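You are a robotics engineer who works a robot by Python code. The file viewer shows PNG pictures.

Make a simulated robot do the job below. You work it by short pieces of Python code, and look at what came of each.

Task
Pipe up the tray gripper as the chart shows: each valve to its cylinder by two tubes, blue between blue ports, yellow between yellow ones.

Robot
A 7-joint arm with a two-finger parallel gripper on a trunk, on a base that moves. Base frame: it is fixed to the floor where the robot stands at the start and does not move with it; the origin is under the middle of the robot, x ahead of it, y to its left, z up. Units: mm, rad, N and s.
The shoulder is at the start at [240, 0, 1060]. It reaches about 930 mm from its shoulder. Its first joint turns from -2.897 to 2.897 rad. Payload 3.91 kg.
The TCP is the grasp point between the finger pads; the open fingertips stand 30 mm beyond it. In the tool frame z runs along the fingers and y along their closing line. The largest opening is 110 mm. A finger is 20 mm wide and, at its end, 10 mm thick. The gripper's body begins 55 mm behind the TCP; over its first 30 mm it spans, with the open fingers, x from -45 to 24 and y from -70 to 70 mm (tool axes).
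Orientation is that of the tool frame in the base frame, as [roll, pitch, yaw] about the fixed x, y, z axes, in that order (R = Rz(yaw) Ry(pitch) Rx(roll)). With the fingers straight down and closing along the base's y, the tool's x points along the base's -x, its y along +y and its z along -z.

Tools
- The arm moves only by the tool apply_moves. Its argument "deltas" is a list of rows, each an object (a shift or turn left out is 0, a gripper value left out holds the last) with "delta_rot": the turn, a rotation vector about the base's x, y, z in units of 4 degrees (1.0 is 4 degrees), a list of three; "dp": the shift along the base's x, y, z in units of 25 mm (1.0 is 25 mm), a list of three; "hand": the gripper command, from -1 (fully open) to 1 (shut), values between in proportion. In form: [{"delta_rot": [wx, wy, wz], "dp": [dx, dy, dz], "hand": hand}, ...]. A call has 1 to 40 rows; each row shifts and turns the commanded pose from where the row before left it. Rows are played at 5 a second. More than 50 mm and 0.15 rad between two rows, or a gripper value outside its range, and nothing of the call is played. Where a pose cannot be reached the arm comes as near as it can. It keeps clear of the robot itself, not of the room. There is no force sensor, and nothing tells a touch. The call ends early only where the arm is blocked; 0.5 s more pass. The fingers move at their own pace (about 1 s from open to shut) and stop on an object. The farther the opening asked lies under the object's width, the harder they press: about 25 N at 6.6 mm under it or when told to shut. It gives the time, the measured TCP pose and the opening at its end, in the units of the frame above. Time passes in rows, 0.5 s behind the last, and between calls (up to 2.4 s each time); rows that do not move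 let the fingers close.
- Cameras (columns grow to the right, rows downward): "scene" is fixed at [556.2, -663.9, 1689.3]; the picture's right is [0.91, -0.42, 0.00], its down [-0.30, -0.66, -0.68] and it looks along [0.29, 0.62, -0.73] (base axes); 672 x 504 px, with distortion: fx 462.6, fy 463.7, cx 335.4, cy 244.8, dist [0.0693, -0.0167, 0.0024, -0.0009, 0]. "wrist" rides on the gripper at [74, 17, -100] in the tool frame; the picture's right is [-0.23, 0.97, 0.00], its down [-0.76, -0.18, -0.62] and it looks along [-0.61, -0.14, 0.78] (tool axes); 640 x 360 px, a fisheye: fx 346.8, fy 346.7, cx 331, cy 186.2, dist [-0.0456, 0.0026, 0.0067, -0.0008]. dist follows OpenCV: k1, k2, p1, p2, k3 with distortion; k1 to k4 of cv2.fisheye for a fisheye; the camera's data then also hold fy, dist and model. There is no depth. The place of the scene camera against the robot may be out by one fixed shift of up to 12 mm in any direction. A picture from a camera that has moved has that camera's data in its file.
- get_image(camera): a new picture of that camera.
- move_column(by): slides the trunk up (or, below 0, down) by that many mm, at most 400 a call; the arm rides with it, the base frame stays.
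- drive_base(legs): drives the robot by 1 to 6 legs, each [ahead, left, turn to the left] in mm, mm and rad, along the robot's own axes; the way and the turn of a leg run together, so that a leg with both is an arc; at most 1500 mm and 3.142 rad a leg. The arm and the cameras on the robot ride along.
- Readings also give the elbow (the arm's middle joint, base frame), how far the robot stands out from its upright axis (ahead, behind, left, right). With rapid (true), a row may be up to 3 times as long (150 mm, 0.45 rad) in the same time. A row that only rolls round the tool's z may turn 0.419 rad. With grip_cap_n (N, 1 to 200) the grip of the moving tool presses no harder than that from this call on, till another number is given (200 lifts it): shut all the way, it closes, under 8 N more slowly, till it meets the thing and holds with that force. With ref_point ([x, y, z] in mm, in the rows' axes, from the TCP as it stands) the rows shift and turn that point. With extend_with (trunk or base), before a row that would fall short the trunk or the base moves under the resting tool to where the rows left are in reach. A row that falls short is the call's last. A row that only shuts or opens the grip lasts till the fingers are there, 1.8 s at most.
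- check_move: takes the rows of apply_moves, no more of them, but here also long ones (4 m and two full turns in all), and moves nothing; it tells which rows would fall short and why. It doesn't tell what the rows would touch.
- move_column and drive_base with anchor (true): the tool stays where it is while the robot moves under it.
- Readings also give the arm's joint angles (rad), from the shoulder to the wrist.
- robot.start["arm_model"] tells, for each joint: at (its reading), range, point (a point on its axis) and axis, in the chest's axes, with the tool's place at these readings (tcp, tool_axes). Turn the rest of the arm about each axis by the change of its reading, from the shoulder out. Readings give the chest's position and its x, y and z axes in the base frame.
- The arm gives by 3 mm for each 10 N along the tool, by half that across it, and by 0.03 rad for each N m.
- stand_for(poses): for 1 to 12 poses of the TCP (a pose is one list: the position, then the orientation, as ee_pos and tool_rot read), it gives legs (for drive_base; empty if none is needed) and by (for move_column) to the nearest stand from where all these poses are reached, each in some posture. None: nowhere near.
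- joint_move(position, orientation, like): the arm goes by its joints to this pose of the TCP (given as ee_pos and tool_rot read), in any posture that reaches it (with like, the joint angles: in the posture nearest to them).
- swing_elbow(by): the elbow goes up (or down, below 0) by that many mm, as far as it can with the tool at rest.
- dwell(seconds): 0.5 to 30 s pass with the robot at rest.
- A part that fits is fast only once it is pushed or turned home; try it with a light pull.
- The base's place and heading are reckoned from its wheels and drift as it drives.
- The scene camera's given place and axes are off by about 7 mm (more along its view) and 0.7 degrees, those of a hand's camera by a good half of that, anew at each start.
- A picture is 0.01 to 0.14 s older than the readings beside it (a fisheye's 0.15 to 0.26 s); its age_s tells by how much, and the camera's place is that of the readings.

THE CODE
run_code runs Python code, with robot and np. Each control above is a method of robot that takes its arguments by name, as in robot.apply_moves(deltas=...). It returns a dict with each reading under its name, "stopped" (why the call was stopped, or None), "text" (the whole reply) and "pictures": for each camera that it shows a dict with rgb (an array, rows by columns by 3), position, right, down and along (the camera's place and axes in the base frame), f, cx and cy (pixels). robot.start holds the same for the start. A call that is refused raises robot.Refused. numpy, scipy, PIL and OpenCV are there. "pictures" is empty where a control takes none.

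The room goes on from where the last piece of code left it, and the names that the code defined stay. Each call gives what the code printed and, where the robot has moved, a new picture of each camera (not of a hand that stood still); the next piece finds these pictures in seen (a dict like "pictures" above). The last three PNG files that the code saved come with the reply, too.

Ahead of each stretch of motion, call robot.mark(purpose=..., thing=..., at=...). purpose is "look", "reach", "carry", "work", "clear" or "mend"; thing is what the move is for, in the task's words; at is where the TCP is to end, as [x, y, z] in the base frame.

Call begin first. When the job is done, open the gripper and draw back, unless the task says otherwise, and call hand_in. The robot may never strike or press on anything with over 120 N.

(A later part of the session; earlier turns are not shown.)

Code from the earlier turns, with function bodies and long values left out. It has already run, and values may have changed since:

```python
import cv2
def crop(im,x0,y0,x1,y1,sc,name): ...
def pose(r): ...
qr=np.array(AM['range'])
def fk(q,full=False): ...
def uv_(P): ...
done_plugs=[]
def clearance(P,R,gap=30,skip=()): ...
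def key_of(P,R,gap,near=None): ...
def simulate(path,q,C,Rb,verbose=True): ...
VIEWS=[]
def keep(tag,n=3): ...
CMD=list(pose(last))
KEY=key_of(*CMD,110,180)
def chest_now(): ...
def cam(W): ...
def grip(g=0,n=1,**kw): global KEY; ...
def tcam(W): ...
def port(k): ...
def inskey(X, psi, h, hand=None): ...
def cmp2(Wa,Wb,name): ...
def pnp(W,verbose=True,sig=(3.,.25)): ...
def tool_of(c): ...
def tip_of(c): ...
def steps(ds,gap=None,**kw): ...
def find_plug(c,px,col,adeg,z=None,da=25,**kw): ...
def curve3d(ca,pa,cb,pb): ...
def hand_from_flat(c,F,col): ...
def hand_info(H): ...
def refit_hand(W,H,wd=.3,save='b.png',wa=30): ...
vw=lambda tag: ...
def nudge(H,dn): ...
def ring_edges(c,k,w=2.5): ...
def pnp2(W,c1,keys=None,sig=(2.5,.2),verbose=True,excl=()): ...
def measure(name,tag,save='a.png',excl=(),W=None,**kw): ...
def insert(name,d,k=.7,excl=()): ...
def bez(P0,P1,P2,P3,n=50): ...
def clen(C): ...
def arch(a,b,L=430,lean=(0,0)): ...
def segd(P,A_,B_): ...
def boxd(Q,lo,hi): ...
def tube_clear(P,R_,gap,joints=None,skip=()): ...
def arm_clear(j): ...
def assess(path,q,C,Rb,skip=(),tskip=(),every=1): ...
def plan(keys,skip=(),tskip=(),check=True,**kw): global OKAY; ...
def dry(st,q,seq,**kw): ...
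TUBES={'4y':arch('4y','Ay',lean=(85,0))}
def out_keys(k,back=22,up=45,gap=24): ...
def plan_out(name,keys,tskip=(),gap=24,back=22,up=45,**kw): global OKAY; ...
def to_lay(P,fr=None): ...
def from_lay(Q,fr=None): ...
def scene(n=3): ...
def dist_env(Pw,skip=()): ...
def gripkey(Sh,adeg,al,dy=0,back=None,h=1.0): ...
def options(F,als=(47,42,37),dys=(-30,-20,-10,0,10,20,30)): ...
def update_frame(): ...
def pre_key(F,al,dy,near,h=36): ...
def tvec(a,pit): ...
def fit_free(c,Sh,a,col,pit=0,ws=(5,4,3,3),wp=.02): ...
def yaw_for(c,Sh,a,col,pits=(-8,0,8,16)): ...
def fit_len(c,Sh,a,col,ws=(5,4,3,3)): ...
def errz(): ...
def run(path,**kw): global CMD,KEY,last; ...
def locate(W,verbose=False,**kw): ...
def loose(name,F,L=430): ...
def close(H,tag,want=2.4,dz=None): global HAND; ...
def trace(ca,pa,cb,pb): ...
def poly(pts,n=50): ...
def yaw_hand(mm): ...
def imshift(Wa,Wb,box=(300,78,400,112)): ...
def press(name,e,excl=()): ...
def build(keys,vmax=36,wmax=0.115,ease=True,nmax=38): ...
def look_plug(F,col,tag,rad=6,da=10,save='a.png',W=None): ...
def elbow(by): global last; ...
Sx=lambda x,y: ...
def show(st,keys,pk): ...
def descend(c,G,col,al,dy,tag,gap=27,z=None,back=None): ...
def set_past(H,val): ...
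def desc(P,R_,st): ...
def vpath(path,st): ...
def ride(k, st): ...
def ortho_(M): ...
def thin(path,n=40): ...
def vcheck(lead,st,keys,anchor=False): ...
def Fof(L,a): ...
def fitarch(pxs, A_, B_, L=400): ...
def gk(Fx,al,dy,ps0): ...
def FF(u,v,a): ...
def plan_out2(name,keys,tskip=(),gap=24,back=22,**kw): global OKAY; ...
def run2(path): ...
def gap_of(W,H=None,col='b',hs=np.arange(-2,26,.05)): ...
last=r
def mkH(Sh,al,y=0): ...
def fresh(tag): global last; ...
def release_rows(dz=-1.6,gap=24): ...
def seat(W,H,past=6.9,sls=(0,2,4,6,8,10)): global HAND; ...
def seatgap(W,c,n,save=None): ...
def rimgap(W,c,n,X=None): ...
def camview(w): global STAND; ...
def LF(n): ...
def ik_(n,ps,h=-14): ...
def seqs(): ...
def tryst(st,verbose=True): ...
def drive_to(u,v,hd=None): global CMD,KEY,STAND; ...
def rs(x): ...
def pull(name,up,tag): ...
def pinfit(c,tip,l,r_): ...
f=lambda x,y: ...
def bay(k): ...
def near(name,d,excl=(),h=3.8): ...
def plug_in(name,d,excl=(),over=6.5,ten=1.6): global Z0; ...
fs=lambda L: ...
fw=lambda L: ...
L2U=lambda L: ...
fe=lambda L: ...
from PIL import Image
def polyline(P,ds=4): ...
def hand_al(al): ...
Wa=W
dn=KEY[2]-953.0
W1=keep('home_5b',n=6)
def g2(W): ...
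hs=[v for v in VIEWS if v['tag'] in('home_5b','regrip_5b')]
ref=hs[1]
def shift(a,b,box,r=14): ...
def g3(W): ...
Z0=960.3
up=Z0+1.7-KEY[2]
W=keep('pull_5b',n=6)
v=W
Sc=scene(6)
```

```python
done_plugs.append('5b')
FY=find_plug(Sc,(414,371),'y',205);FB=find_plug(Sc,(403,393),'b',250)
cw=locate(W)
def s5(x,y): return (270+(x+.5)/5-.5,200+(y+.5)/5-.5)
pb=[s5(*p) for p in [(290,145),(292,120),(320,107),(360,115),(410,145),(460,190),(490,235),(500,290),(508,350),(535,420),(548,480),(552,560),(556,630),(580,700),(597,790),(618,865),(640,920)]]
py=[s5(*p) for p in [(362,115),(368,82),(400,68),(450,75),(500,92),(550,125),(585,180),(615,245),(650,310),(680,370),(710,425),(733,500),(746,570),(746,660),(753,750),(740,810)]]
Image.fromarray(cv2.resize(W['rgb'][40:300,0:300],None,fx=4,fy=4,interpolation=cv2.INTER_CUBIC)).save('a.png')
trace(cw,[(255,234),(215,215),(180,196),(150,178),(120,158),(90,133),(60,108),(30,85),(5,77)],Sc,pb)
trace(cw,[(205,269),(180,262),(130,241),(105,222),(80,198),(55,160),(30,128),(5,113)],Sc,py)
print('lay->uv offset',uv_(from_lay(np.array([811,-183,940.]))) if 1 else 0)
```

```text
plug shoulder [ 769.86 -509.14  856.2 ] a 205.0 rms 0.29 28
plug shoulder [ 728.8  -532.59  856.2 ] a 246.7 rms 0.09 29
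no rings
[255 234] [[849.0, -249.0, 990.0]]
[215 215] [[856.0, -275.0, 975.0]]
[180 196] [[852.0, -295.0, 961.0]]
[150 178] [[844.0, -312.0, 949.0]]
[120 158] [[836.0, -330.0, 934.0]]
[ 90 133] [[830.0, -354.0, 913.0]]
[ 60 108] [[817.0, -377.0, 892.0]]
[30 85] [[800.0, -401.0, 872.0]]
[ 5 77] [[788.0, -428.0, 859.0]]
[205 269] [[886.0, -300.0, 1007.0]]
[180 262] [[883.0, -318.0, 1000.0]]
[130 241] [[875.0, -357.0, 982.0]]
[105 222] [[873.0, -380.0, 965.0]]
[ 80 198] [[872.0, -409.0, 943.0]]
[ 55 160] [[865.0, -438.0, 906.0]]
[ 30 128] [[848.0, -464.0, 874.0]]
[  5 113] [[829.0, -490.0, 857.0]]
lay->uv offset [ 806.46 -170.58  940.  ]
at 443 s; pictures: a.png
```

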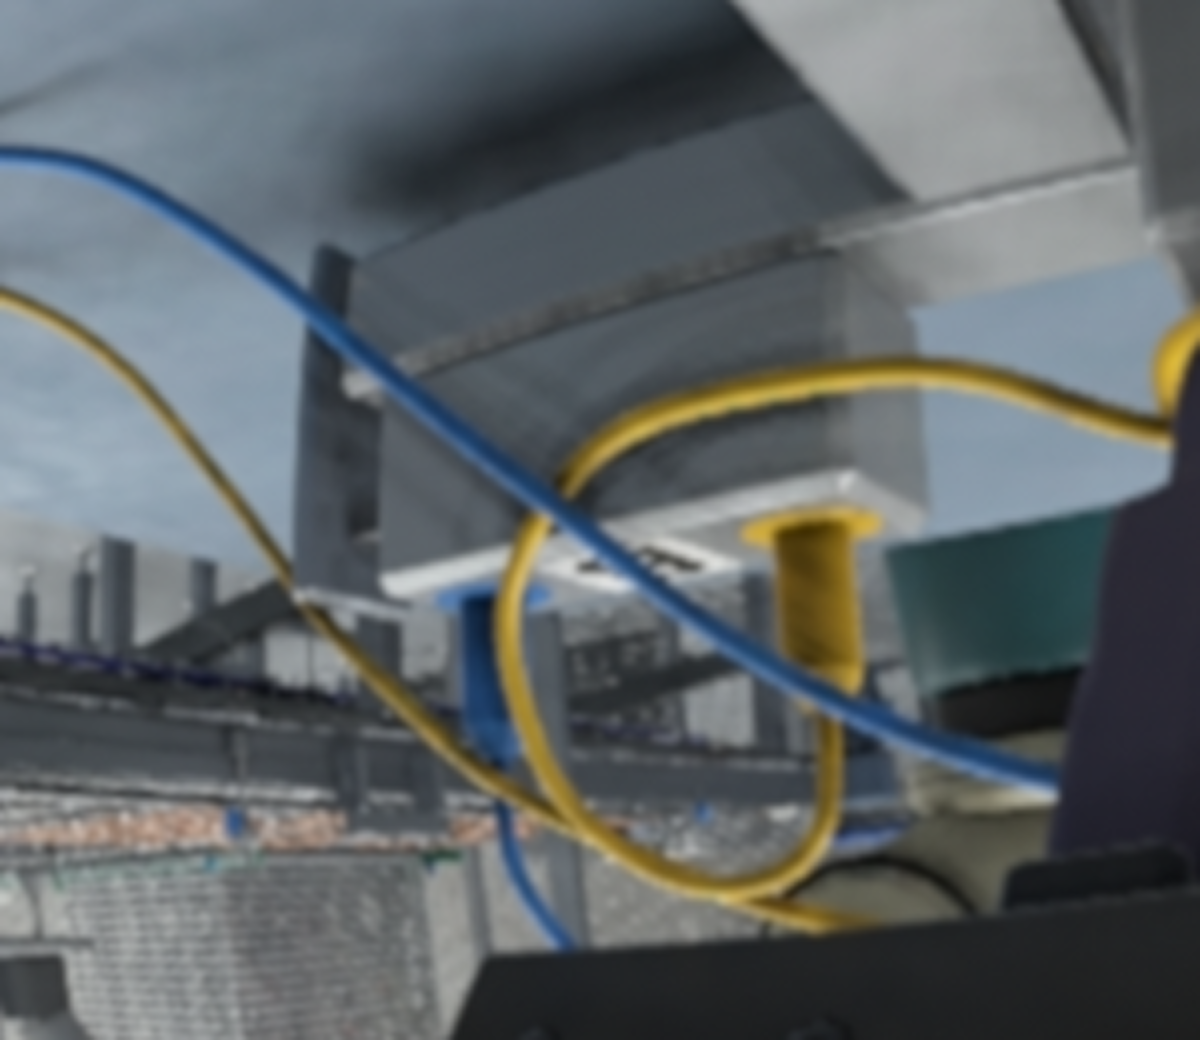

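```python
TUBES['5b']=polyline([(811,-183,971),(813,-187,995),(825,-205,1003),(844,-237,990),(851,-263,975),(847,-283,961),(840,-300,949),(832,-318,934),(825,-342,913),(812,-365,892),(796,-389,872),(783,-416,859),(765,-455,853),(741,-505,855),(723,-546,856)])
T5y=polyline([(853,-182,971),(855,-186,995),(868,-215,1015),(880,-255,1016),(881,-288,1007),(878,-306,1000),(870,-345,982),(868,-368,965),(867,-397,943),(860,-426,906),(843,-452,874),(825,-478,857),(797,-497,856)])
TUBES['5y']=T5y[:-12]
print('yellow');options(FY,als=(50,47,44,40),dys=(-20,-10,0,10,20))
print('blue');options(FB,als=(50,47,44,40),dys=(-20,-10,0,10,20))
```

```text
yellow
50 -20:body/B 23 T-6 | -10:body/B 2 T-8 | 0:body/B -6 T-11 | 10:conn/B -4 T-12 | 20:flange/B -11 T-26
47 -20:body/B 23 T-3 | -10:body/B 4 T-4 | 0:body/B -2 T-8 | 10:conn/B -2 T-11 | 20:flange/B -4 T-23
44 -20:body/B 23 T0 | -10:body/B 7 T-0 | 0:body/B 1 T-4 | 10:conn/B -0 T-6 | 20:conn/B -1 T-17
40 -20:body/B 24 T6 | -10:body/B 10 T3 | 0:body/B 9 T2 | 10:conn/B 3 T1 | 20:conn/B 3 T-6
blue
50 -20:wrist/pBb -4 T-16 | -10:wrist/pBb 2 T-12 | 0:wrist/pBb 9 T0 | 10:body/D 6 T11 | 20:body/D -6 T9
47 -20:wrist/pBb 1 T-6 | -10:wrist/pBb 7 T-2 | 0:wrist/pBb 18 T10 | 10:body/D 6 T12 | 20:body/D 0 T10
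44 -20:wrist/pBb 11 T4 | -10:wrist/pBb 15 T8 | 0:body/D 23 T13 | 10:body/D 6 T12 | 20:body/D 4 T10
40 -20:wrist/pBb 27 T9 | -10:wrist/pBb 29 T11 | 0:body/D 23 T13 | 10:body/D 8 T12 | 20:body/D 13 T9
at 443 s; pictures: none, as the robot has not moved
```

```python
C,Rb=chest_now();q0=np.array(last['joint angles']);print(qr.T)
def dry(keys,start=None,q=None):
    path=build([start or KEY]+keys,nmax=99);qs,err,wm=simulate(path,q0 if q is None else q,C,Rb,False);return path,qs,err,wm
for al in (42,38):
  for dy in (-25,-15,-5,5,15):
    k=gripkey(FY['Sh'],FY['a'],al,dy);ps=FY['a']-13.3+dy;k=[*k,ps,-al,27]
    keys=[[790,-225,1000,545,43,28],[785,-305,1060,530,33,30],[790,-400,1120,490,10,32],[800,-470,1130,420,-10,32],[800,-510,1080,330,-25,32],[785,-515,990,250,-35,32],[k[0]+3,k[1],k[2]+36,ps,-al,32],k]
    path,qs,err,wm=dry(keys);P,R_=path[-1][:2];cl=clearance(P,R_,27)
    j=fk(qs[-1],True)[2]@Rb.T+C
    print(al,dy,len(path),'err %.1f'%err,wm,np.round(qs[-1],2),{n:v for n,v in cl.items() if v[0]<25 and n!='fing'},tube_clear(P,R_,27,j),arm_clear(j))
```

```text
[[-2.86 -1.15 -2.57  0.03 -2.86 -2.01 -3.  ]
 [ 2.86  2.16  2.57  2.57  2.86  2.01  3.  ]]
42 -25 63 err 570.2 (0.0, 1, 0) [-2.52  0.71  2.16  1.32  2.04  1.17  3.  ] {} (2.3, '5y', 'body') (44.9, 'D')
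42 -15 61 err 529.1 (0.0, 1, 0) [-2.54  0.63  2.07  1.28  2.04  1.21  3.  ] {'body': (15.8, 'B')} (3.2, '5y', 'body') (28.1, 'D')
42 -5 60 err 486.6 (0.0, 1, 0) [-2.56  0.56  1.97  1.26  2.04  1.23  3.  ] {'body': (1.7, 'B'), 'conn': (24.8, 'B')} (-2.1, '5y', 'conn') (14.6, 'D')
42 5 59 err 443.3 (0.0, 1, 0) [-2.58  0.49  1.88  1.25  2.04  1.24  3.  ] {'body': (8.0, 'B'), 'conn': (8.3, 'B'), 'flange': (17.1, 'B')} (-2.5, '5y', 'conn') (1.6, 'D')
42 15 57 err 400.0 (0.0, 1, 0) [-2.6   0.43  1.8   1.26  2.05  1.24  3.  ] {'body': (14.1, 'B'), 'conn': (0.8, 'B'), 'flange': (5.7, 'B'), 'wrist': (16.4, 'pBb')} (-1.4, 'Bb', 'wrist') (-8.0, 'D')
38 -25 63 err 569.6 (0.0, 1, 0) [-2.55  0.74  2.17  1.37  2.04  1.1   3.  ] {} (7.2, '5y', 'body') (53.6, 'D')
38 -15 61 err 528.5 (0.0, 1, 0) [-2.57  0.66  2.09  1.34  2.04  1.14  3.  ] {'body': (17.3, 'B')} (9.7, '5y', 'body') (36.0, 'D')
38 -5 60 err 486.1 (0.0, 1, 0) [-2.59  0.59  2.    1.32  2.04  1.17  3.  ] {'body': (8.7, 'B')} (3.6, '5y', 'conn') (20.5, 'D')
38 5 58 err 443.0 (0.0, 1, 0) [-2.61  0.52  1.93  1.31  2.04  1.18  3.  ] {'body': (17.3, 'B'), 'conn': (11.0, 'B'), 'flange': (24.7, 'B')} (4.9, '5y', 'conn') (7.4, 'D')
38 15 57 err 399.8 (0.0, 1, 0) [-2.64  0.46  1.85  1.32  2.05  1.17  3.  ] {'body': (23.7, 'B'), 'conn': (4.6, 'B'), 'flange': (14.9, 'B')} (8.0, 'Bb', 'wrist') (-0.9, 'D')
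at 443 s; pictures: none, as the robot has not moved
```

```python
q0=np.array(robot.start['arm_model']['at'],float)
qnow=np.array(last['joint angles']);Cc,Rbc=chest_now()
print('fk check',fk(qnow)[0]@Rbc.T+Cc-pose(last)[0])
def dry(keys,start=None,q=None):
    path=build([start or KEY]+keys,nmax=99);qs,err,wm=simulate(path,qnow if q is None else q,Cc,Rbc,False);return path,qs,err,wm
for al in (42,38):
  for dy in (-25,-15,-5,5,15):
    k=gripkey(FY['Sh'],FY['a'],al,dy);ps=FY['a']-13.3+dy;k=[*k,ps,-al,27]
    keys=[[790,-225,1000,545,43,28],[785,-305,1060,530,33,30],[790,-400,1120,490,10,32],[800,-470,1130,420,-10,32],[800,-510,1080,330,-25,32],[785,-515,990,250,-35,32],[k[0]+3,k[1],k[2]+36,ps,-al,32],k]
    path,qs,err,wm=dry(keys);P,R_=path[-1][:2];cl=clearance(P,R_,27)
    j=fk(qs[-1],True)[2]@Rbc.T+Cc
    print(al,dy,len(path),'err %.1f'%err,wm,np.round(qs[-1],2),{n:v for n,v in cl.items() if v[0]<25 and n!='fing'},tube_clear(P,R_,27,j),arm_clear(j))
```

```text
fk check [0.27 0.63 0.88]
42 -25 63 err 0.0 (0.01, 6, 58) [-0.98  1.61  1.91  1.58  1.25  1.91  2.73] {} (2.3, '5y', 'body') (89.2, 'B')
42 -15 61 err 0.0 (0.01, 6, 56) [-1.02  1.57  1.87  1.55  1.2   1.91  2.61] {'body': (15.8, 'B')} (3.2, '5y', 'body') (73.7, 'B')
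42 -5 60 err 0.0 (0.02, 6, 56) [-1.06  1.53  1.83  1.52  1.16  1.9   2.49] {'body': (1.7, 'B'), 'conn': (24.8, 'B')} (-2.1, '5y', 'conn') (58.8, 'B')
42 5 59 err 0.0 (0.05, 6, 55) [-1.11  1.5   1.79  1.51  1.13  1.88  2.36] {'body': (8.0, 'B'), 'conn': (8.3, 'B'), 'flange': (17.1, 'B')} (-2.5, '5y', 'conn') (45.5, 'pBb')
42 15 57 err 0.0 (0.08, 6, 53) [-1.17  1.45  1.75  1.52  1.11  1.86  2.22] {'body': (14.1, 'B'), 'conn': (0.8, 'B'), 'flange': (5.7, 'B'), 'wrist': (16.4, 'pBb')} (-1.4, 'Bb', 'wrist') (30.9, 'pBb')
38 -25 63 err 0.0 (0.04, 6, 58) [-1.02  1.61  1.88  1.64  1.28  1.87  2.71] {} (7.2, '5y', 'body') (95.1, 'B')
38 -15 61 err 0.0 (0.04, 6, 56) [-1.06  1.57  1.85  1.61  1.24  1.87  2.59] {'body': (17.3, 'B')} (9.7, '5y', 'body') (80.7, 'B')
38 -5 60 err 0.0 (0.06, 6, 56) [-1.1   1.54  1.81  1.58  1.2   1.86  2.47] {'body': (8.7, 'B')} (3.6, '5y', 'conn') (66.7, 'B')
38 5 58 err 0.0 (0.08, 6, 54) [-1.15  1.5   1.77  1.58  1.17  1.84  2.34] {'body': (17.3, 'B'), 'conn': (11.0, 'B'), 'flange': (24.7, 'B')} (4.9, '5y', 'conn') (56.3, 'pBb')
38 15 57 err 0.0 (0.11, 7, 2) [-1.2   1.46  1.73  1.58  1.16  1.82  2.2 ] {'body': (23.7, 'B'), 'conn': (4.6, 'B'), 'flange': (14.9, 'B')} (8.0, 'Bb', 'wrist') (41.5, 'pBb')
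at 443 s; pictures: none, as the robot has not moved
```

```python
k=gripkey(FY['Sh'],FY['a'],40,-16);kY=[*k,189,-40,27]
keys=[[790,-225,1000,545,43,28],[785,-305,1060,530,33,30],[790,-400,1120,490,10,32],[800,-470,1130,420,-5,32],[800,-510,1080,330,-15,32],[785,-515,980,245,-28,32],[k[0]+3,k[1],k[2]+36,189,-40,32],kY]
path,qsY,err,wm=dry(keys);print(err,wm)
for n in ('Dy','Db'):
  for ps in (170,190,210,230,250,270,290,310):
    k=inskey(port(n),ps,17,hand_al(40));kh=inskey(port(n),ps,-18,hand_al(40))
    path,qs,err,wm=dry([[765,-505,900,192,-35,0],[735,-460,1010,(189+ps)/2,5,0],[k[0]+15,k[1]-40,1040,ps,40,0],k,kh],start=kY,q=qsY[-1])
    P,R_=path[-1][:2];cl=clearance(P,R_,13);j=fk(qs[-1],True)[2]@Rbc.T+Cc
    print(n,ps,len(path),'err %.1f'%err,wm,np.round(qs[-1],2),{n:v for n,v in cl.items() if v[0]<25 and n!='fing'},tube_clear(P,R_,13,j),arm_clear(j))
```

```text
5.520471856489851e-13 (0.04, 6, 58)
Dy 170 18 err 263.0 (0.0, 7, 10) [-2.1   0.83  1.09  1.92  1.58  1.55  3.  ] {} (78.5, '3y', 'body') (172.1, 'D')
Dy 190 18 err 133.5 (0.0, 7, 12) [-2.34  1.28  1.55  2.13  1.58  0.9   3.  ] {} (105.5, '3y', 'body') (171.6, 'D')
Dy 210 18 err 0.0 (0.14, 6, 0) [-2.36  1.35  1.63  2.31  2.08  0.85  2.75] {} (125.4, '3y', 'fing') (157.1, 'D')
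Dy 230 19 err 0.0 (0.14, 4, 16) [-2.25  1.45  1.7   2.41  2.48  1.05  2.07] {} (127.4, '3y', 'fing') (134.1, 'D')
Dy 250 21 err 0.0 (0.13, 4, 18) [-2.02  1.66  1.78  2.43  2.56  1.34  1.49] {} (128.5, 'By', 'fing') (118.7, 'D')
Dy 270 23 err 0.0 (0.14, 6, 0) [-1.77  1.83  1.85  2.34  2.38  1.58  1.06] {} (103.5, 'By', 'body') (116.8, 'D')
Dy 290 25 err 0.0 (0.14, 6, 0) [-1.56  1.9   1.91  2.18  2.11  1.73  0.76] {} (72.3, 'By', 'body') (118.6, 'D')
Dy 310 28 err 0.0 (0.13, 2, 23) [-1.41  1.93  1.97  1.97  1.85  1.82  0.56] {} (49.3, 'By', 'body') (117.9, 'pBb')
Db 170 18 err 226.0 (0.0, 7, 10) [-2.27  0.8   1.25  2.16  1.59  1.49  3.  ] {} (143.2, '3y', 'body') (171.5, 'D')
Db 190 18 err 70.3 (0.0, 7, 14) [-2.4   1.61  1.75  2.36  1.61  0.54  3.  ] {} (146.9, '5b', 'fing') (171.5, 'D')
Db 210 18 err 0.0 (0.02, 4, 14) [-2.42  1.34  1.69  2.52  2.23  0.91  2.57] {} (143.5, '5b', 'fing') (161.4, 'D')
Db 230 19 err 46.8 (0.0, 4, 14) [-2.24  1.5   1.76  2.57  2.59  1.17  1.88] {} (139.8, '5b', 'fing') (145.0, 'D')
Db 250 21 err 33.9 (0.0, 4, 16) [-1.93  1.75  1.83  2.57  2.57  1.49  1.27] {} (136.5, '5b', 'fing') (144.0, 'D')
Db 270 23 err 0.0 (0.06, 4, 20) [-1.65  1.89  1.88  2.49  2.3   1.7   0.84] {} (114.9, '5b', 'cam') (154.3, 'D')
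Db 290 25 err 0.0 (0.12, 2, 20) [-1.46  1.95  1.92  2.32  1.99  1.8   0.56] {} (95.3, '5b', 'cam') (152.0, 'D')
Db 310 28 err 0.0 (0.1, 2, 23) [-1.34  1.96  1.97  2.12  1.73  1.86  0.36] {} (85.6, 'By', 'body') (146.0, 'B')
at 443 s; pictures: none, as the robot has not moved
```

```python
k=pre_key(FY,40,-16,190);print(np.round(k,1))
keys=[[780,-222,998,545,43,28],[778,-305,1058,528,33,30],[785,-400,1100,485,12,32],[795,-470,1100,415,-5,32],[798,-510,1050,325,-17,32],[790,-515,965,240,-30,32],k]
path=plan_out2('5b',keys,tskip=('3b','3y'),gap=21,wmax=.135,nmax=56)
for p in path[:10]:
    print(np.round(p[3]),[ (n,tube_clear(p[0],p[1],p[2],None,tuple(x for x in TUBES if x!=n))[::2]) for n in ('3b','3y','5b')])
print(min((tube_clear(p[0],p[1],p[2])+(i,)) for i,p in enumerate(path) if i>8))
```

```text
[ 787.7 -501.3  899.3  189.   -40.    32. ]
52 rows; hand {'body': (23.3, 'B', 51), 'cam': (27.9, 'pEy', 0), 'fing': (16.2, 'p4b', 0)} | tubes (8.4, '5b', 'fing', 0) | arm (106.6, 'pBb', 50) | ik err 0.0 margin (0.05, 6, 50) q [-1.04  1.6   1.8   1.59  1.19  1.95  2.6 ] elbow [ 591. -388. 1153.]
check: every row is in reach
[ 804. -183.  960.  545.   43.    0.] [('3b', (-7.5, 'body')), ('3y', (5.2, 'fing')), ('5b', (0.5, 'fing'))]
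[ 804. -183.  960.  545.   43.   21.] [('3b', (-7.5, 'body')), ('3y', (-0.3, 'fing')), ('5b', (8.4, 'fing'))]
[ 793. -184.  973.  545.   43.   21.] [('3b', (-8.2, 'fing')), ('3y', (9.7, 'body')), ('5b', (8.4, 'fing'))]
[ 783. -200.  989.  545.   43.   25.] [('3b', (-8.4, 'fing')), ('3y', (19.3, 'body')), ('5b', (16.3, 'fing'))]
[ 780. -233. 1005.  545.   43.   28.] [('3b', (3.2, 'fing')), ('3y', (44.9, 'fing')), ('5b', (29.3, 'fing'))]
[ 779. -262. 1026.  540.   40.   29.] [('3b', (25.6, 'fing')), ('3y', (76.9, 'fing')), ('5b', (50.1, 'fing'))]
[ 778. -288. 1046.  533.   36.   30.] [('3b', (51.8, 'fing')), ('3y', (106.6, 'fing')), ('5b', (75.3, 'fing'))]
[ 778. -310. 1061.  526.   32.   30.] [('3b', (73.9, 'fing')), ('3y', (130.6, 'fing')), ('5b', (96.1, 'fing'))]
[ 779. -330. 1071.  520.   28.   31.] [('3b', (92.9, 'fing')), ('3y', (151.1, 'fing')), ('5b', (112.4, 'fing'))]
[ 780. -347. 1081.  513.   25.   31.] [('3b', (106.4, 'body')), ('3y', (169.3, 'fing')), ('5b', (126.4, 'fing'))]
(23.9, '5y', 'body', 53)
at 443 s; pictures: scene, wrist
```

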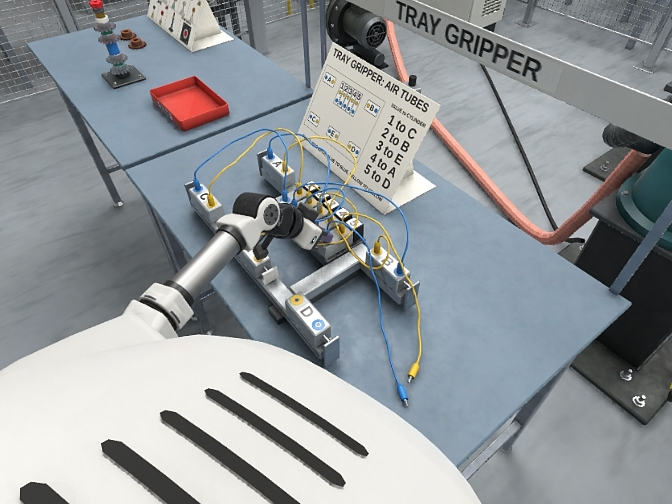

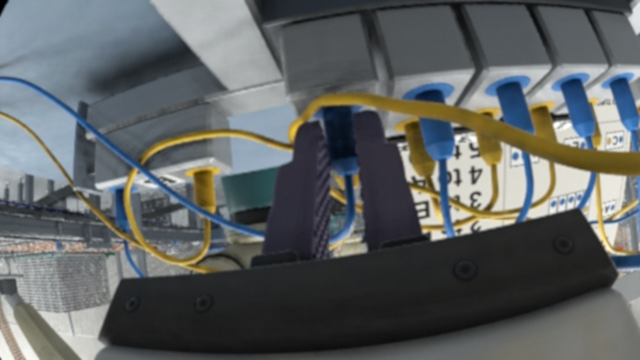

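```python
assert OKAY
n0=len(path)-40
robot.mark(purpose='clear',thing='blue tube end in port 5 blue',at=[float(x) for x in path[n0-1][0]])
run(path[:n0])
robot.mark(purpose='reach',thing='free end of the yellow tube of valve 5',at=[float(x) for x in path[-1][0]])
run(path[n0:])
W,c,G=look_plug(FY,'y','pre_Y4a',rad=8)
```

```text
t 447.2 gap 31.9 err uvz [-1.87  1.   -1.42] elbow [ 404. -370. 1258.] q [-1.59  1.85  1.35  1.78  1.08  1.58 -2.26]
t 455.6 gap 31.9 err uvz [ 0.47 -0.08 -1.01] elbow [ 604. -395. 1187.] q [-1.01  1.7   1.91  1.58  1.11  1.86  2.64]
plug shoulder [ 765.73 -507.21  856.82] a 202.9 rms 0.05 z by length 854.2 by size 858.2 98
hand key [ 788.68 -501.36  898.65  189.02  -40.17   32.  ] cmd [ 787.75 -501.26  899.26  188.98  -40.     32.  ]
at 456 s; pictures: scene, wrist, a.png
```

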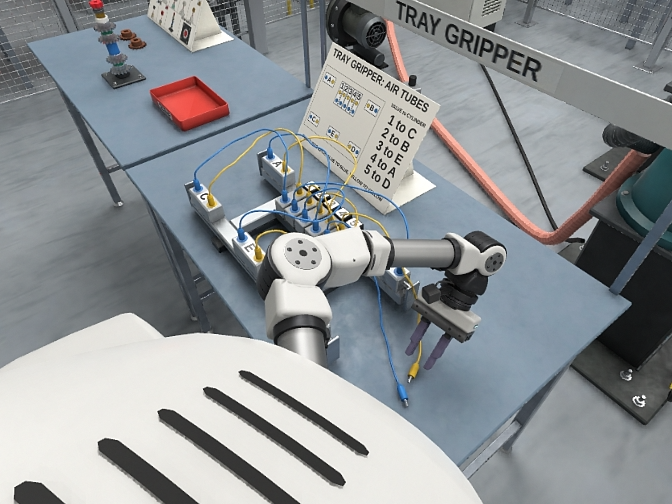

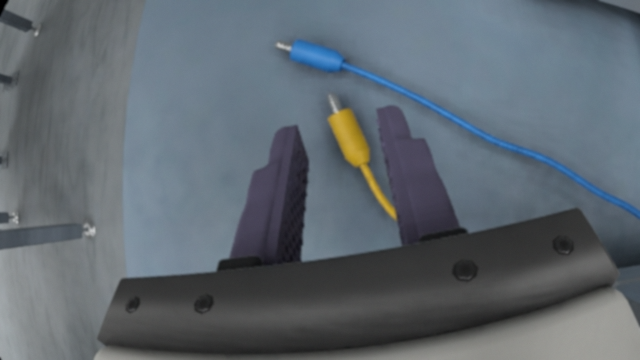

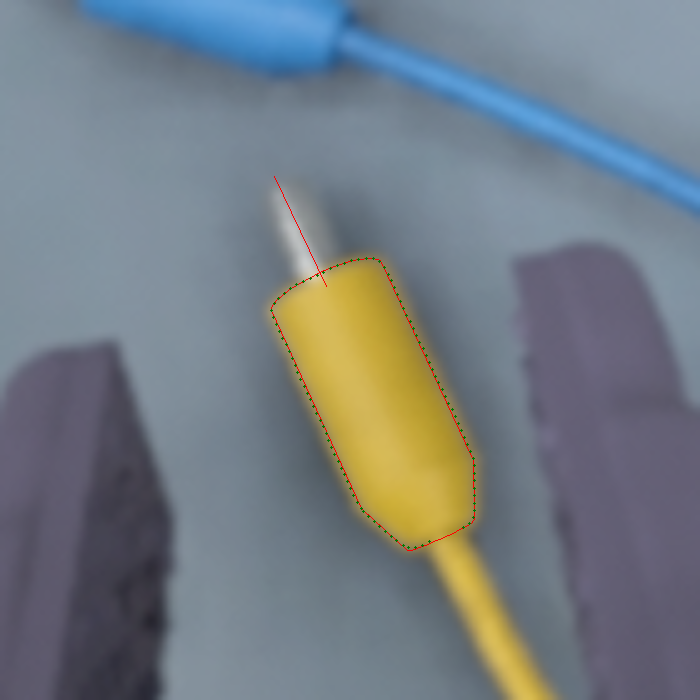

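```python
W,c,G,H=descend(c,G,'y',40,-14,'at_Y4a',back=18.2)
```

```text
5 rows; hand {'body': (16.6, 'B', 4), 'fing': (1.2, 'table', 4)} | tubes (8.1, '5y', 'body', 4) | arm (77.7, 'B', 4) | ik err 0.0 margin (0.16, 6, 0) q [-1.02  1.64  1.94  1.59  1.16  1.82  2.64] elbow [ 597. -390. 1164.]
t 456.9 gap 27.8 err uvz [ 0.49  0.28 -0.01] elbow [ 599. -392. 1165.] q [-1.02  1.65  1.95  1.59  1.16  1.81  2.64]
plug shoulder [ 765.76 -507.01  857.6 ] a 203.9 rms 0.09 z by length 856.7 by size 858.1 122
hand key [ 779.17 -499.86  863.18  188.94  -40.07   27.  ] cmd [ 779.57 -500.5   863.45  188.96  -40.     27.  ]
Sh [ 7.85 -0.   35.88] alpha 40.07 | far corner: 17.4 behind, 7.0 past axis | near corner 2.1 behind
at 457 s; pictures: scene, wrist, a.png
```

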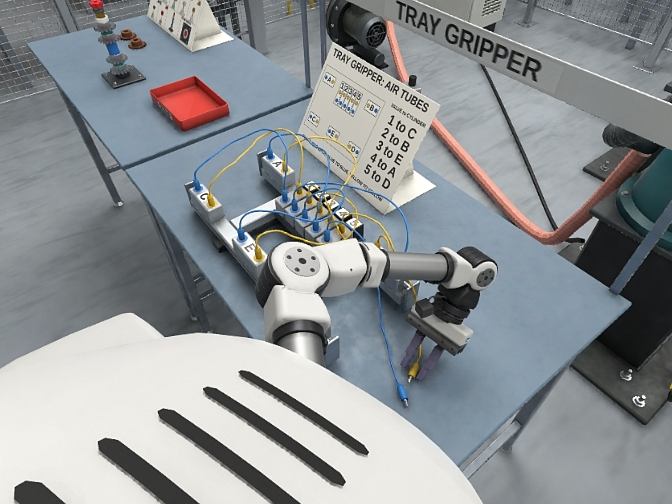

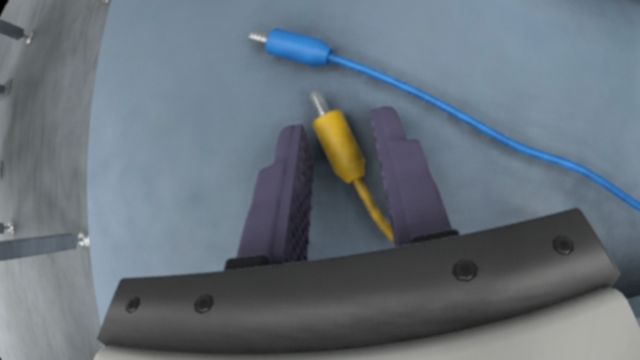

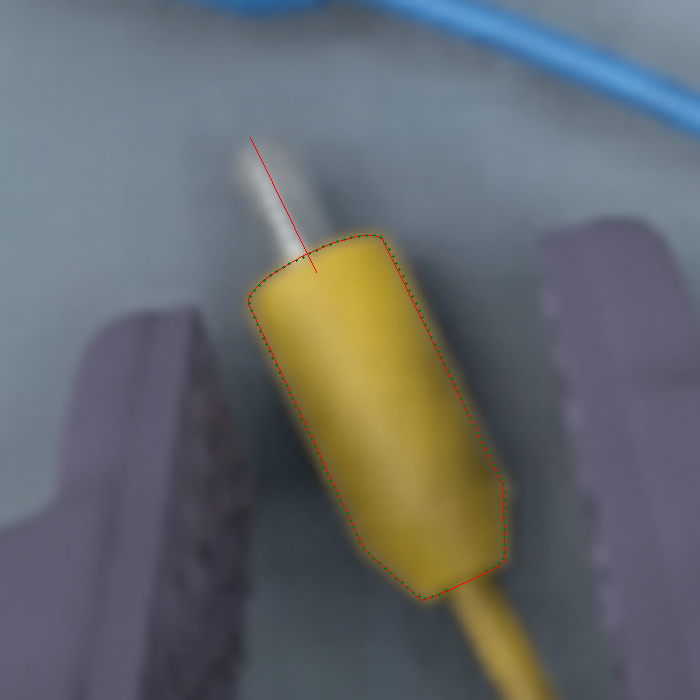

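```python
robot.mark(purpose='reach',thing='grip the free end of the yellow tube',at=[float(x) for x in CMD[0]])
grip(0);W=keep('held_Y4a');seat(W,H,sls=(0,1.5))
```

```text
t 457.7 stopped None gap 12.7 q [-1.016, 1.649, 1.948, 1.588, 1.157, 1.813, 2.644] elbow [ 599.3  -391.98 1165.4 ] chest z 1150.4
slide 1.40 lateral -0.16 toward camera 0.41 yaw 1.4 tilt -0.0 rms 0.10 n 121
slide -0.07 lateral -0.13 toward camera 0.33 yaw 1.4 tilt -0.0 rms 0.10 n 121
slide -0.01 lateral 0.00 toward camera 0.05 yaw 0.0 tilt -0.0 rms 0.10 n 121
Sh [ 8.96  0.1  36.93] alpha 40.07 | far corner: 19.0 behind, 6.9 past axis | near corner 3.7 behind
[0.77 0.02 0.64]
at 458 s; pictures: scene, wrist, b.png
```

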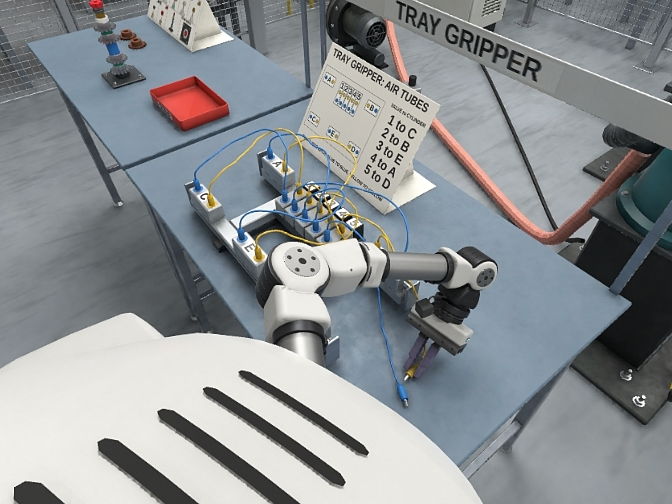

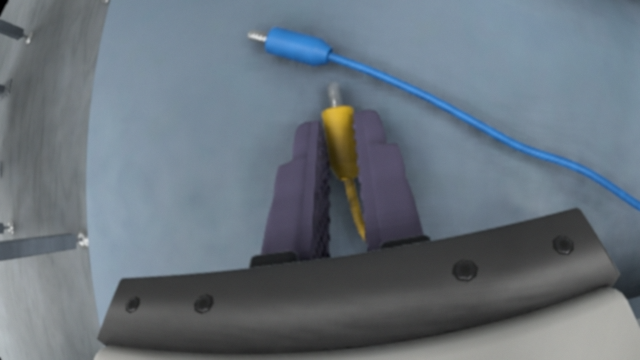

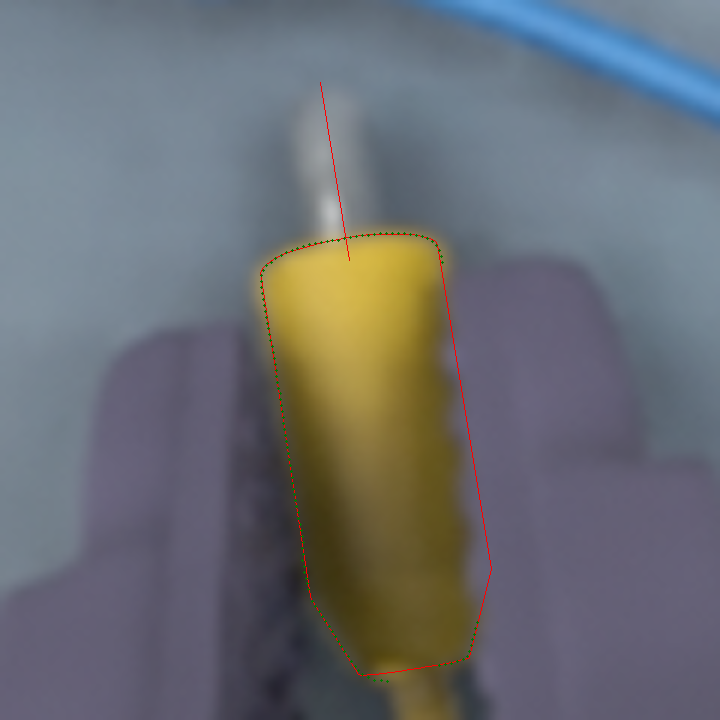

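```python
k=inskey(port('Dy'),218,17);print(np.round(k,1))
keys=[[773,-499,892,190,-38,0],[758,-470,995,195,-18,0],[730,-402,1095,203,10,0],[695,-328,1105,212,36,0],[666,-288,1040,218,48,0],k]
path=plan(keys,tskip=('5y',))
```

```text
[ 659.7 -283.   988.3  218.    49.9    0. ]
19 rows; hand {'body': (18.8, 'B', 0), 'fing': (16.2, 'table', 0)} | tubes (22.0, '5b', 'fing', 0) | arm (89.0, 'B', 0) | ik err 0.0 margin (0.19, 6, 0) q [-2.32  1.36  1.54  2.37  2.17  1.    2.51] elbow [ 176. -473. 1076.]
check: would fall short: row 15 (row 15: the arm would meet the robot's body; short by 17.0 mm and 0.07 rad; another posture of the arm reaches the last pose; with extend_with the robot looks for a place from which the rows are in reach)
at 458 s; pictures: scene, wrist
```

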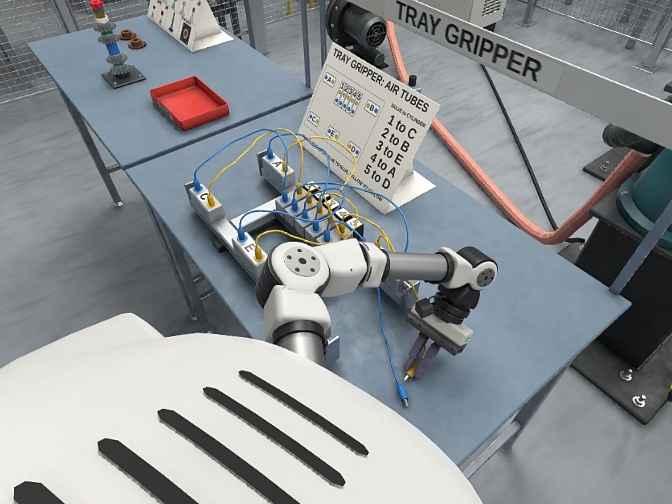

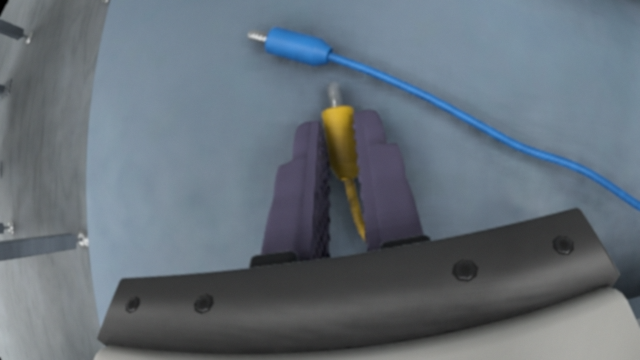

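```python
for ps in (240,255,270,285):
    k=inskey(port('Dy'),ps,17);kh=inskey(port('Dy'),ps,-22);f=lambda x:189+(ps-189)*x
    keys=[[773,-499,892,191,-38,0],[760,-470,995,f(.2),-20,0],[738,-400,1095,f(.55),5,0],[703,-328,1105,f(.88),33,0],[k[0]+5,k[1]-5,1040,ps,48,0],k]
    print(ps);path=plan(keys+[kh],tskip=('5y',),skip=('pDy',))
```

```text
240
21 rows; hand {'body': (18.4, 'B', 0), 'fing': (-5.8, 'D', 20)} | tubes (22.0, '5b', 'fing', 0) | arm (88.4, 'B', 0) | ik err 0.0 margin (0.12, 4, 18) q [-2.15  1.53  1.74  2.43  2.58  1.21  1.78] elbow [ 215. -428. 1129.]
check: would fall short: row 17, 20 (row 17: the arm would meet the robot's body; short by 22.0 mm and 0.07 rad; another posture of the arm reaches the last pose; with extend_with the robot looks for a place from which the rows are in reach)
255
22 rows; hand {'body': (18.6, 'B', 0), 'cam': (31.6, 'D', 21), 'fing': (-5.8, 'D', 21)} | tubes (22.1, '5b', 'fing', 0) | arm (88.6, 'B', 0) | ik err 0.0 margin (0.14, 4, 19) q [-1.95  1.7   1.81  2.41  2.55  1.42  1.37] elbow [ 273. -392. 1188.]
check: every row is in reach
270
24 rows; hand {'body': (18.4, 'B', 0), 'cam': (27.6, 'D', 23), 'fing': (-5.8, 'D', 23)} | tubes (21.9, '5b', 'fing', 0) | arm (88.4, 'B', 0) | ik err 0.0 margin (0.19, 6, 0) q [-1.77  1.81  1.86  2.34  2.39  1.59  1.06] elbow [ 338. -373. 1226.]
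check: every row is in reach
285
25 rows; hand {'body': (18.6, 'B', 0), 'cam': (27.3, 'D', 24), 'fing': (-5.8, 'D', 24)} | tubes (22.1, '5b', 'fing', 0) | arm (88.7, 'B', 0) | ik err 0.0 margin (0.14, 2, 18) q [-1.61  1.87  1.9   2.22  2.19  1.71  0.83] elbow [ 393. -367. 1247.]
check: every row is in reach
at 458 s; pictures: scene, wrist
```

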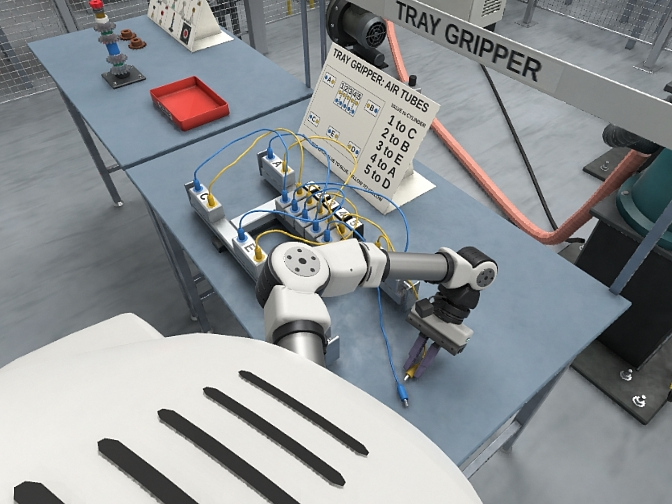

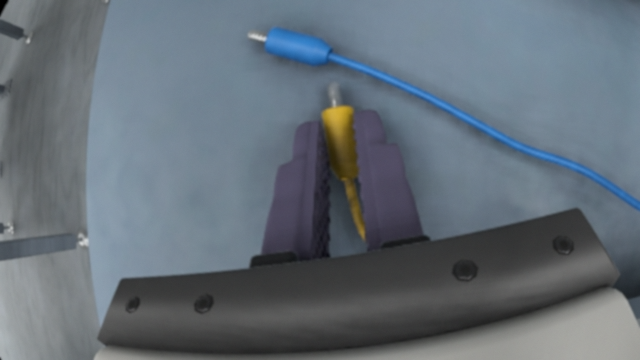

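```python
ps=265;k=inskey(port('Dy'),ps,17);f=lambda x:189+(ps-189)*x
keys=[[773,-499,892,191,-38,0],[760,-470,995,f(.2),-20,0],[738,-400,1095,f(.55),5,0],[703,-328,1105,f(.88),33,0],[k[0]+5,k[1]-5,1040,ps,48,0],k]
path=plan(keys,tskip=('5y',));assert OKAY
robot.mark(purpose='carry',thing='yellow tube end to port D yellow',at=[float(x) for x in path[-1][0]])
run(path+[path[-1]]*2)
W,c,d=measure('Dy','pre_Dy')
Image.fromarray(W['rgb']).resize((1280,720),Image.LANCZOS).save('b.png')
```

```text
22 rows; hand {'body': (18.5, 'B', 0), 'fing': (16.4, 'table', 0)} | tubes (22.0, '5b', 'fing', 0) | arm (88.6, 'B', 0) | ik err 0.0 margin (0.19, 4, 21) q [-1.86  1.83  1.73  2.38  2.35  1.55  1.2 ] elbow [ 309. -385. 1236.]
check: every row is in reach
t 462.6 gap 12.7 err uvz [ 1.78 -0.15 -1.23] elbow [ 310. -384. 1234.] q [-1.85  1.82  1.72  2.37  2.35  1.56  1.21]
pnp2 {'Dy': 64} shift [-0.09 -2.05 -0.62] rot [ 0.08 -0.01  0.04] bias [0.12 0.12] med 0.07 sd [0.54 0.59 0.78]
tip - port [ 1.56 -2.01 14.96] (away from camera -1.86, sideways -1.73) axis deg [-1.34  0.06]
at 463 s; pictures: scene, wrist, a.png, b.png
```

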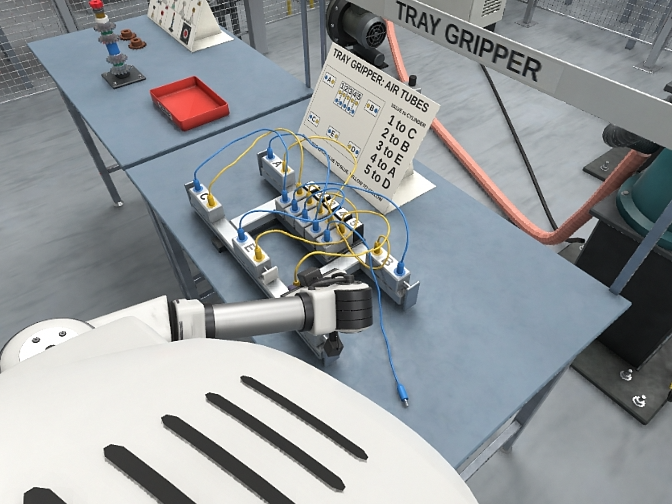

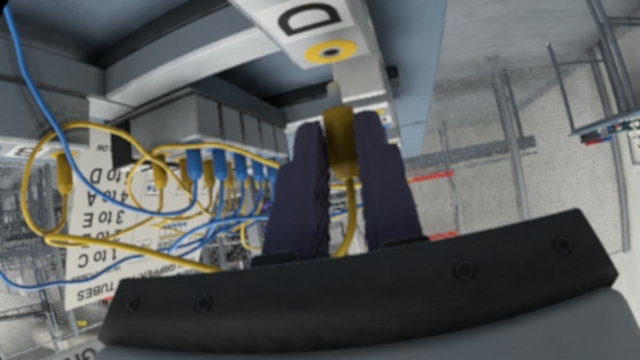

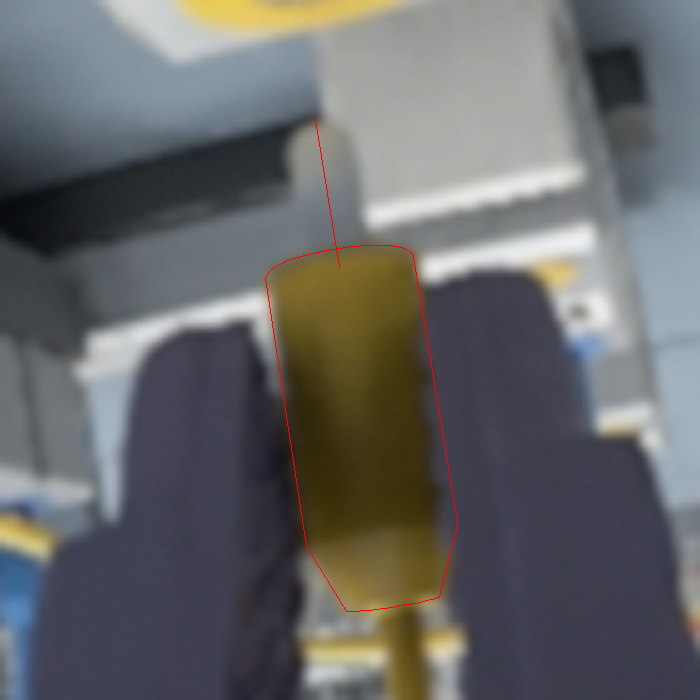

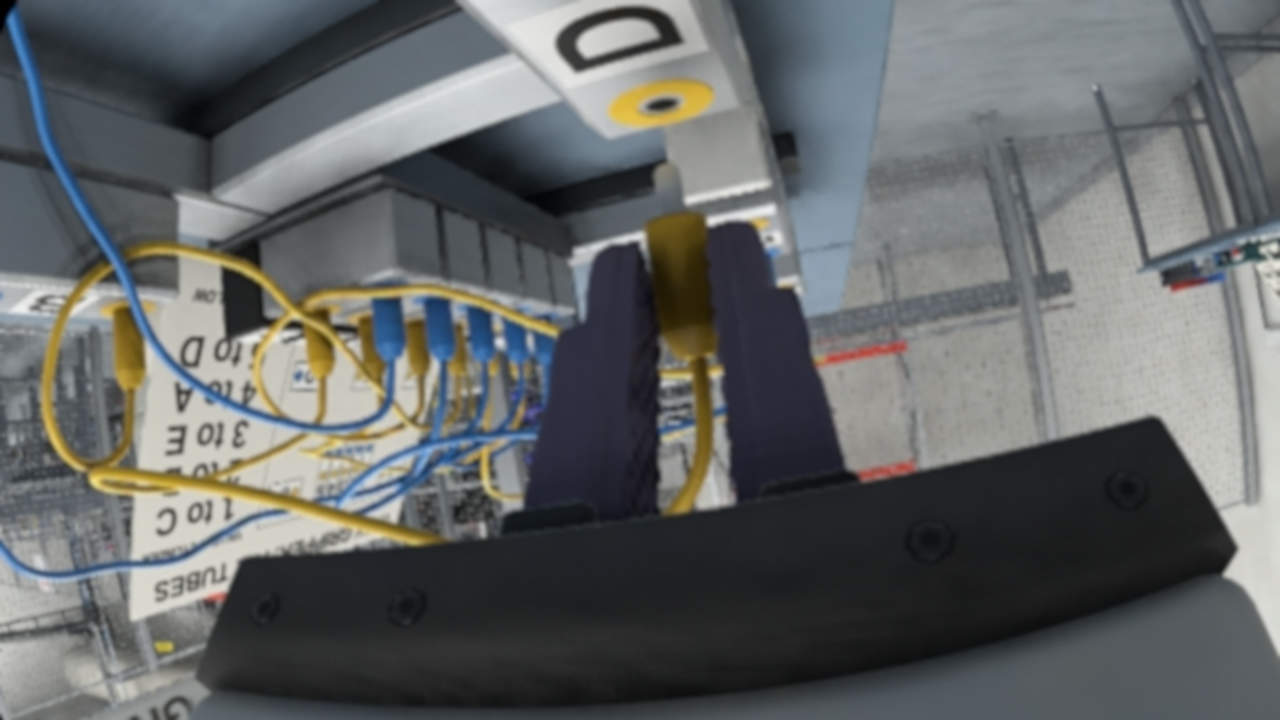

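```python
plug_in('Dy',d)
```

```text
t 463.5 gap 12.7 err uvz [ 0.73 -0.62 -1.47] elbow [ 309. -386. 1224.] q [-1.86  1.81  1.75  2.37  2.38  1.54  1.2 ]
pnp2 {'Dy': 61, 'Db': 25} shift [ 0.48 -0.17 -1.81] rot [-0.06 -0.01 -0.07] bias [0.14 0.06] med 0.07 sd [0.36 0.39 0.36]
tip - port [-0.87  1.08  3.21] (away from camera 1.00, sideways 0.96) axis deg [-1.25  0.14]
t 464.5 gap 12.7 err uvz [-0.08  0.6   1.75] elbow [ 313. -381. 1223.] q [-1.85  1.8   1.78  2.37  2.4   1.54  1.19]
gap in 10.900000000000011 1.7492155828534806
t 465.3 gap 12.7 err uvz [ 0.56 -1.92  4.95] elbow [ 316. -381. 1218.] q [-1.84  1.78  1.81  2.37  2.44  1.55  1.17]
home gap 8.05  neutral by picture 959.9 by reading 958.6
NOT HOME?
at 465 s; pictures: scene, wrist, b.png
```

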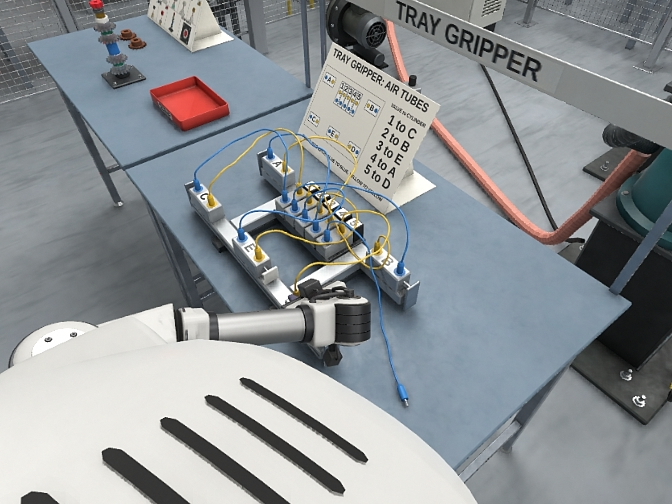

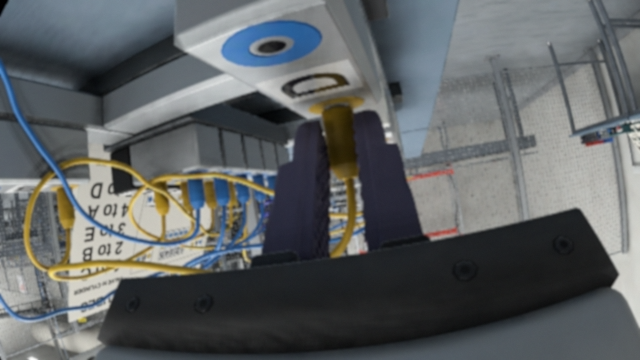

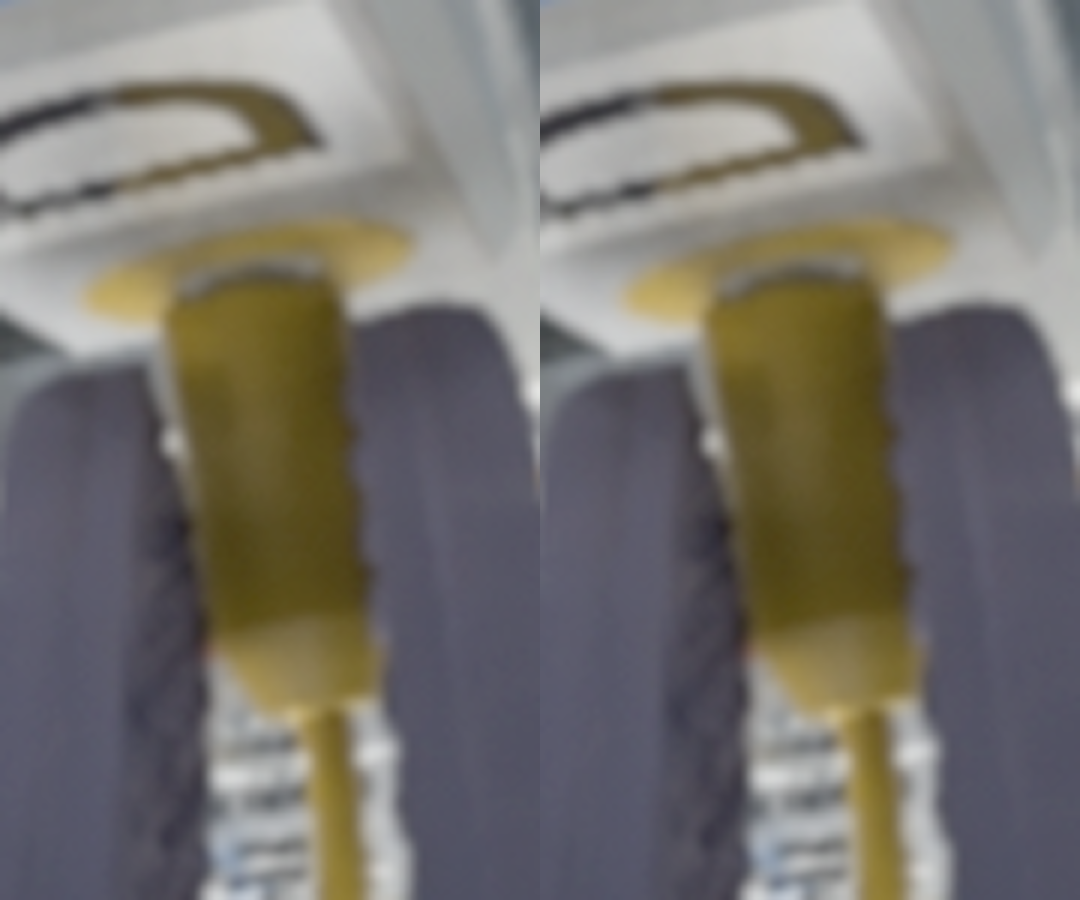

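```python
W1=keep('home_Dy',n=8);print(gap_of(W1,col='y',hs=np.arange(-2,6,.05)),key_of(W1['P'],W1['R'],0,KEY[3]),KEY)
im=W1['rgb'].astype(float);im=(255*(im/255)**.6).clip(0,255).astype(np.uint8)
crop(im,290,75,390,150,10,'a.png')
```

```text
(np.float64(2.0000000000000036), np.float64(0.23914448069028932)) [663.5507980751008, -285.3470443247098, 958.5678488534331, 264.9774107006364, 50.70738015864032, 0] [662.9216948792206, -283.6149838730741, 953.389542950385, 265.0, 49.93226373857065, 0.0]
at 465 s; pictures: a.png
```

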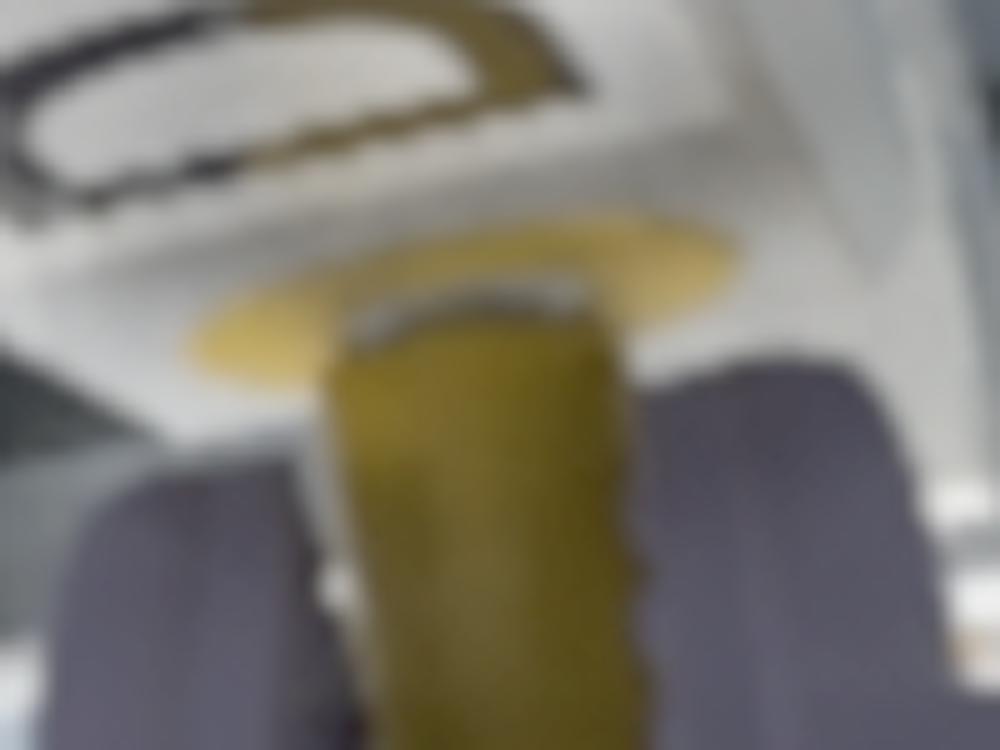

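```python
steps([[.2,-.3,-1.8],[.1,-.3,-1.4],[0,0,0],[0,0,0]]);W1=keep('home_Dy',n=6);print(gap_of(W1,col='y',hs=np.arange(-2,6,.05)),key_of(W1['P'],W1['R'],0,KEY[3]),KEY)
im=W1['rgb'].astype(float);im=(255*(im/255)**.6).clip(0,255).astype(np.uint8)
crop(im,290,75,390,150,10,'a.png')
```

```text
t 466.2 gap 12.7 err uvz [ 0.19 -1.61  7.95] elbow [ 315. -379. 1215.] q [-1.83  1.78  1.82  2.37  2.45  1.55  1.16]
(np.float64(5.100000000000007), np.float64(2.8356569632491087)) [663.432435379212, -285.5231093249733, 958.5046820340058, 265.23030654187085, 51.166255028141755, 0] [663.2216948792206, -284.2149838730741, 950.1895429503851, 265.0, 49.93226373857065, 0.0]
at 466 s; pictures: scene, wrist, a.png
```

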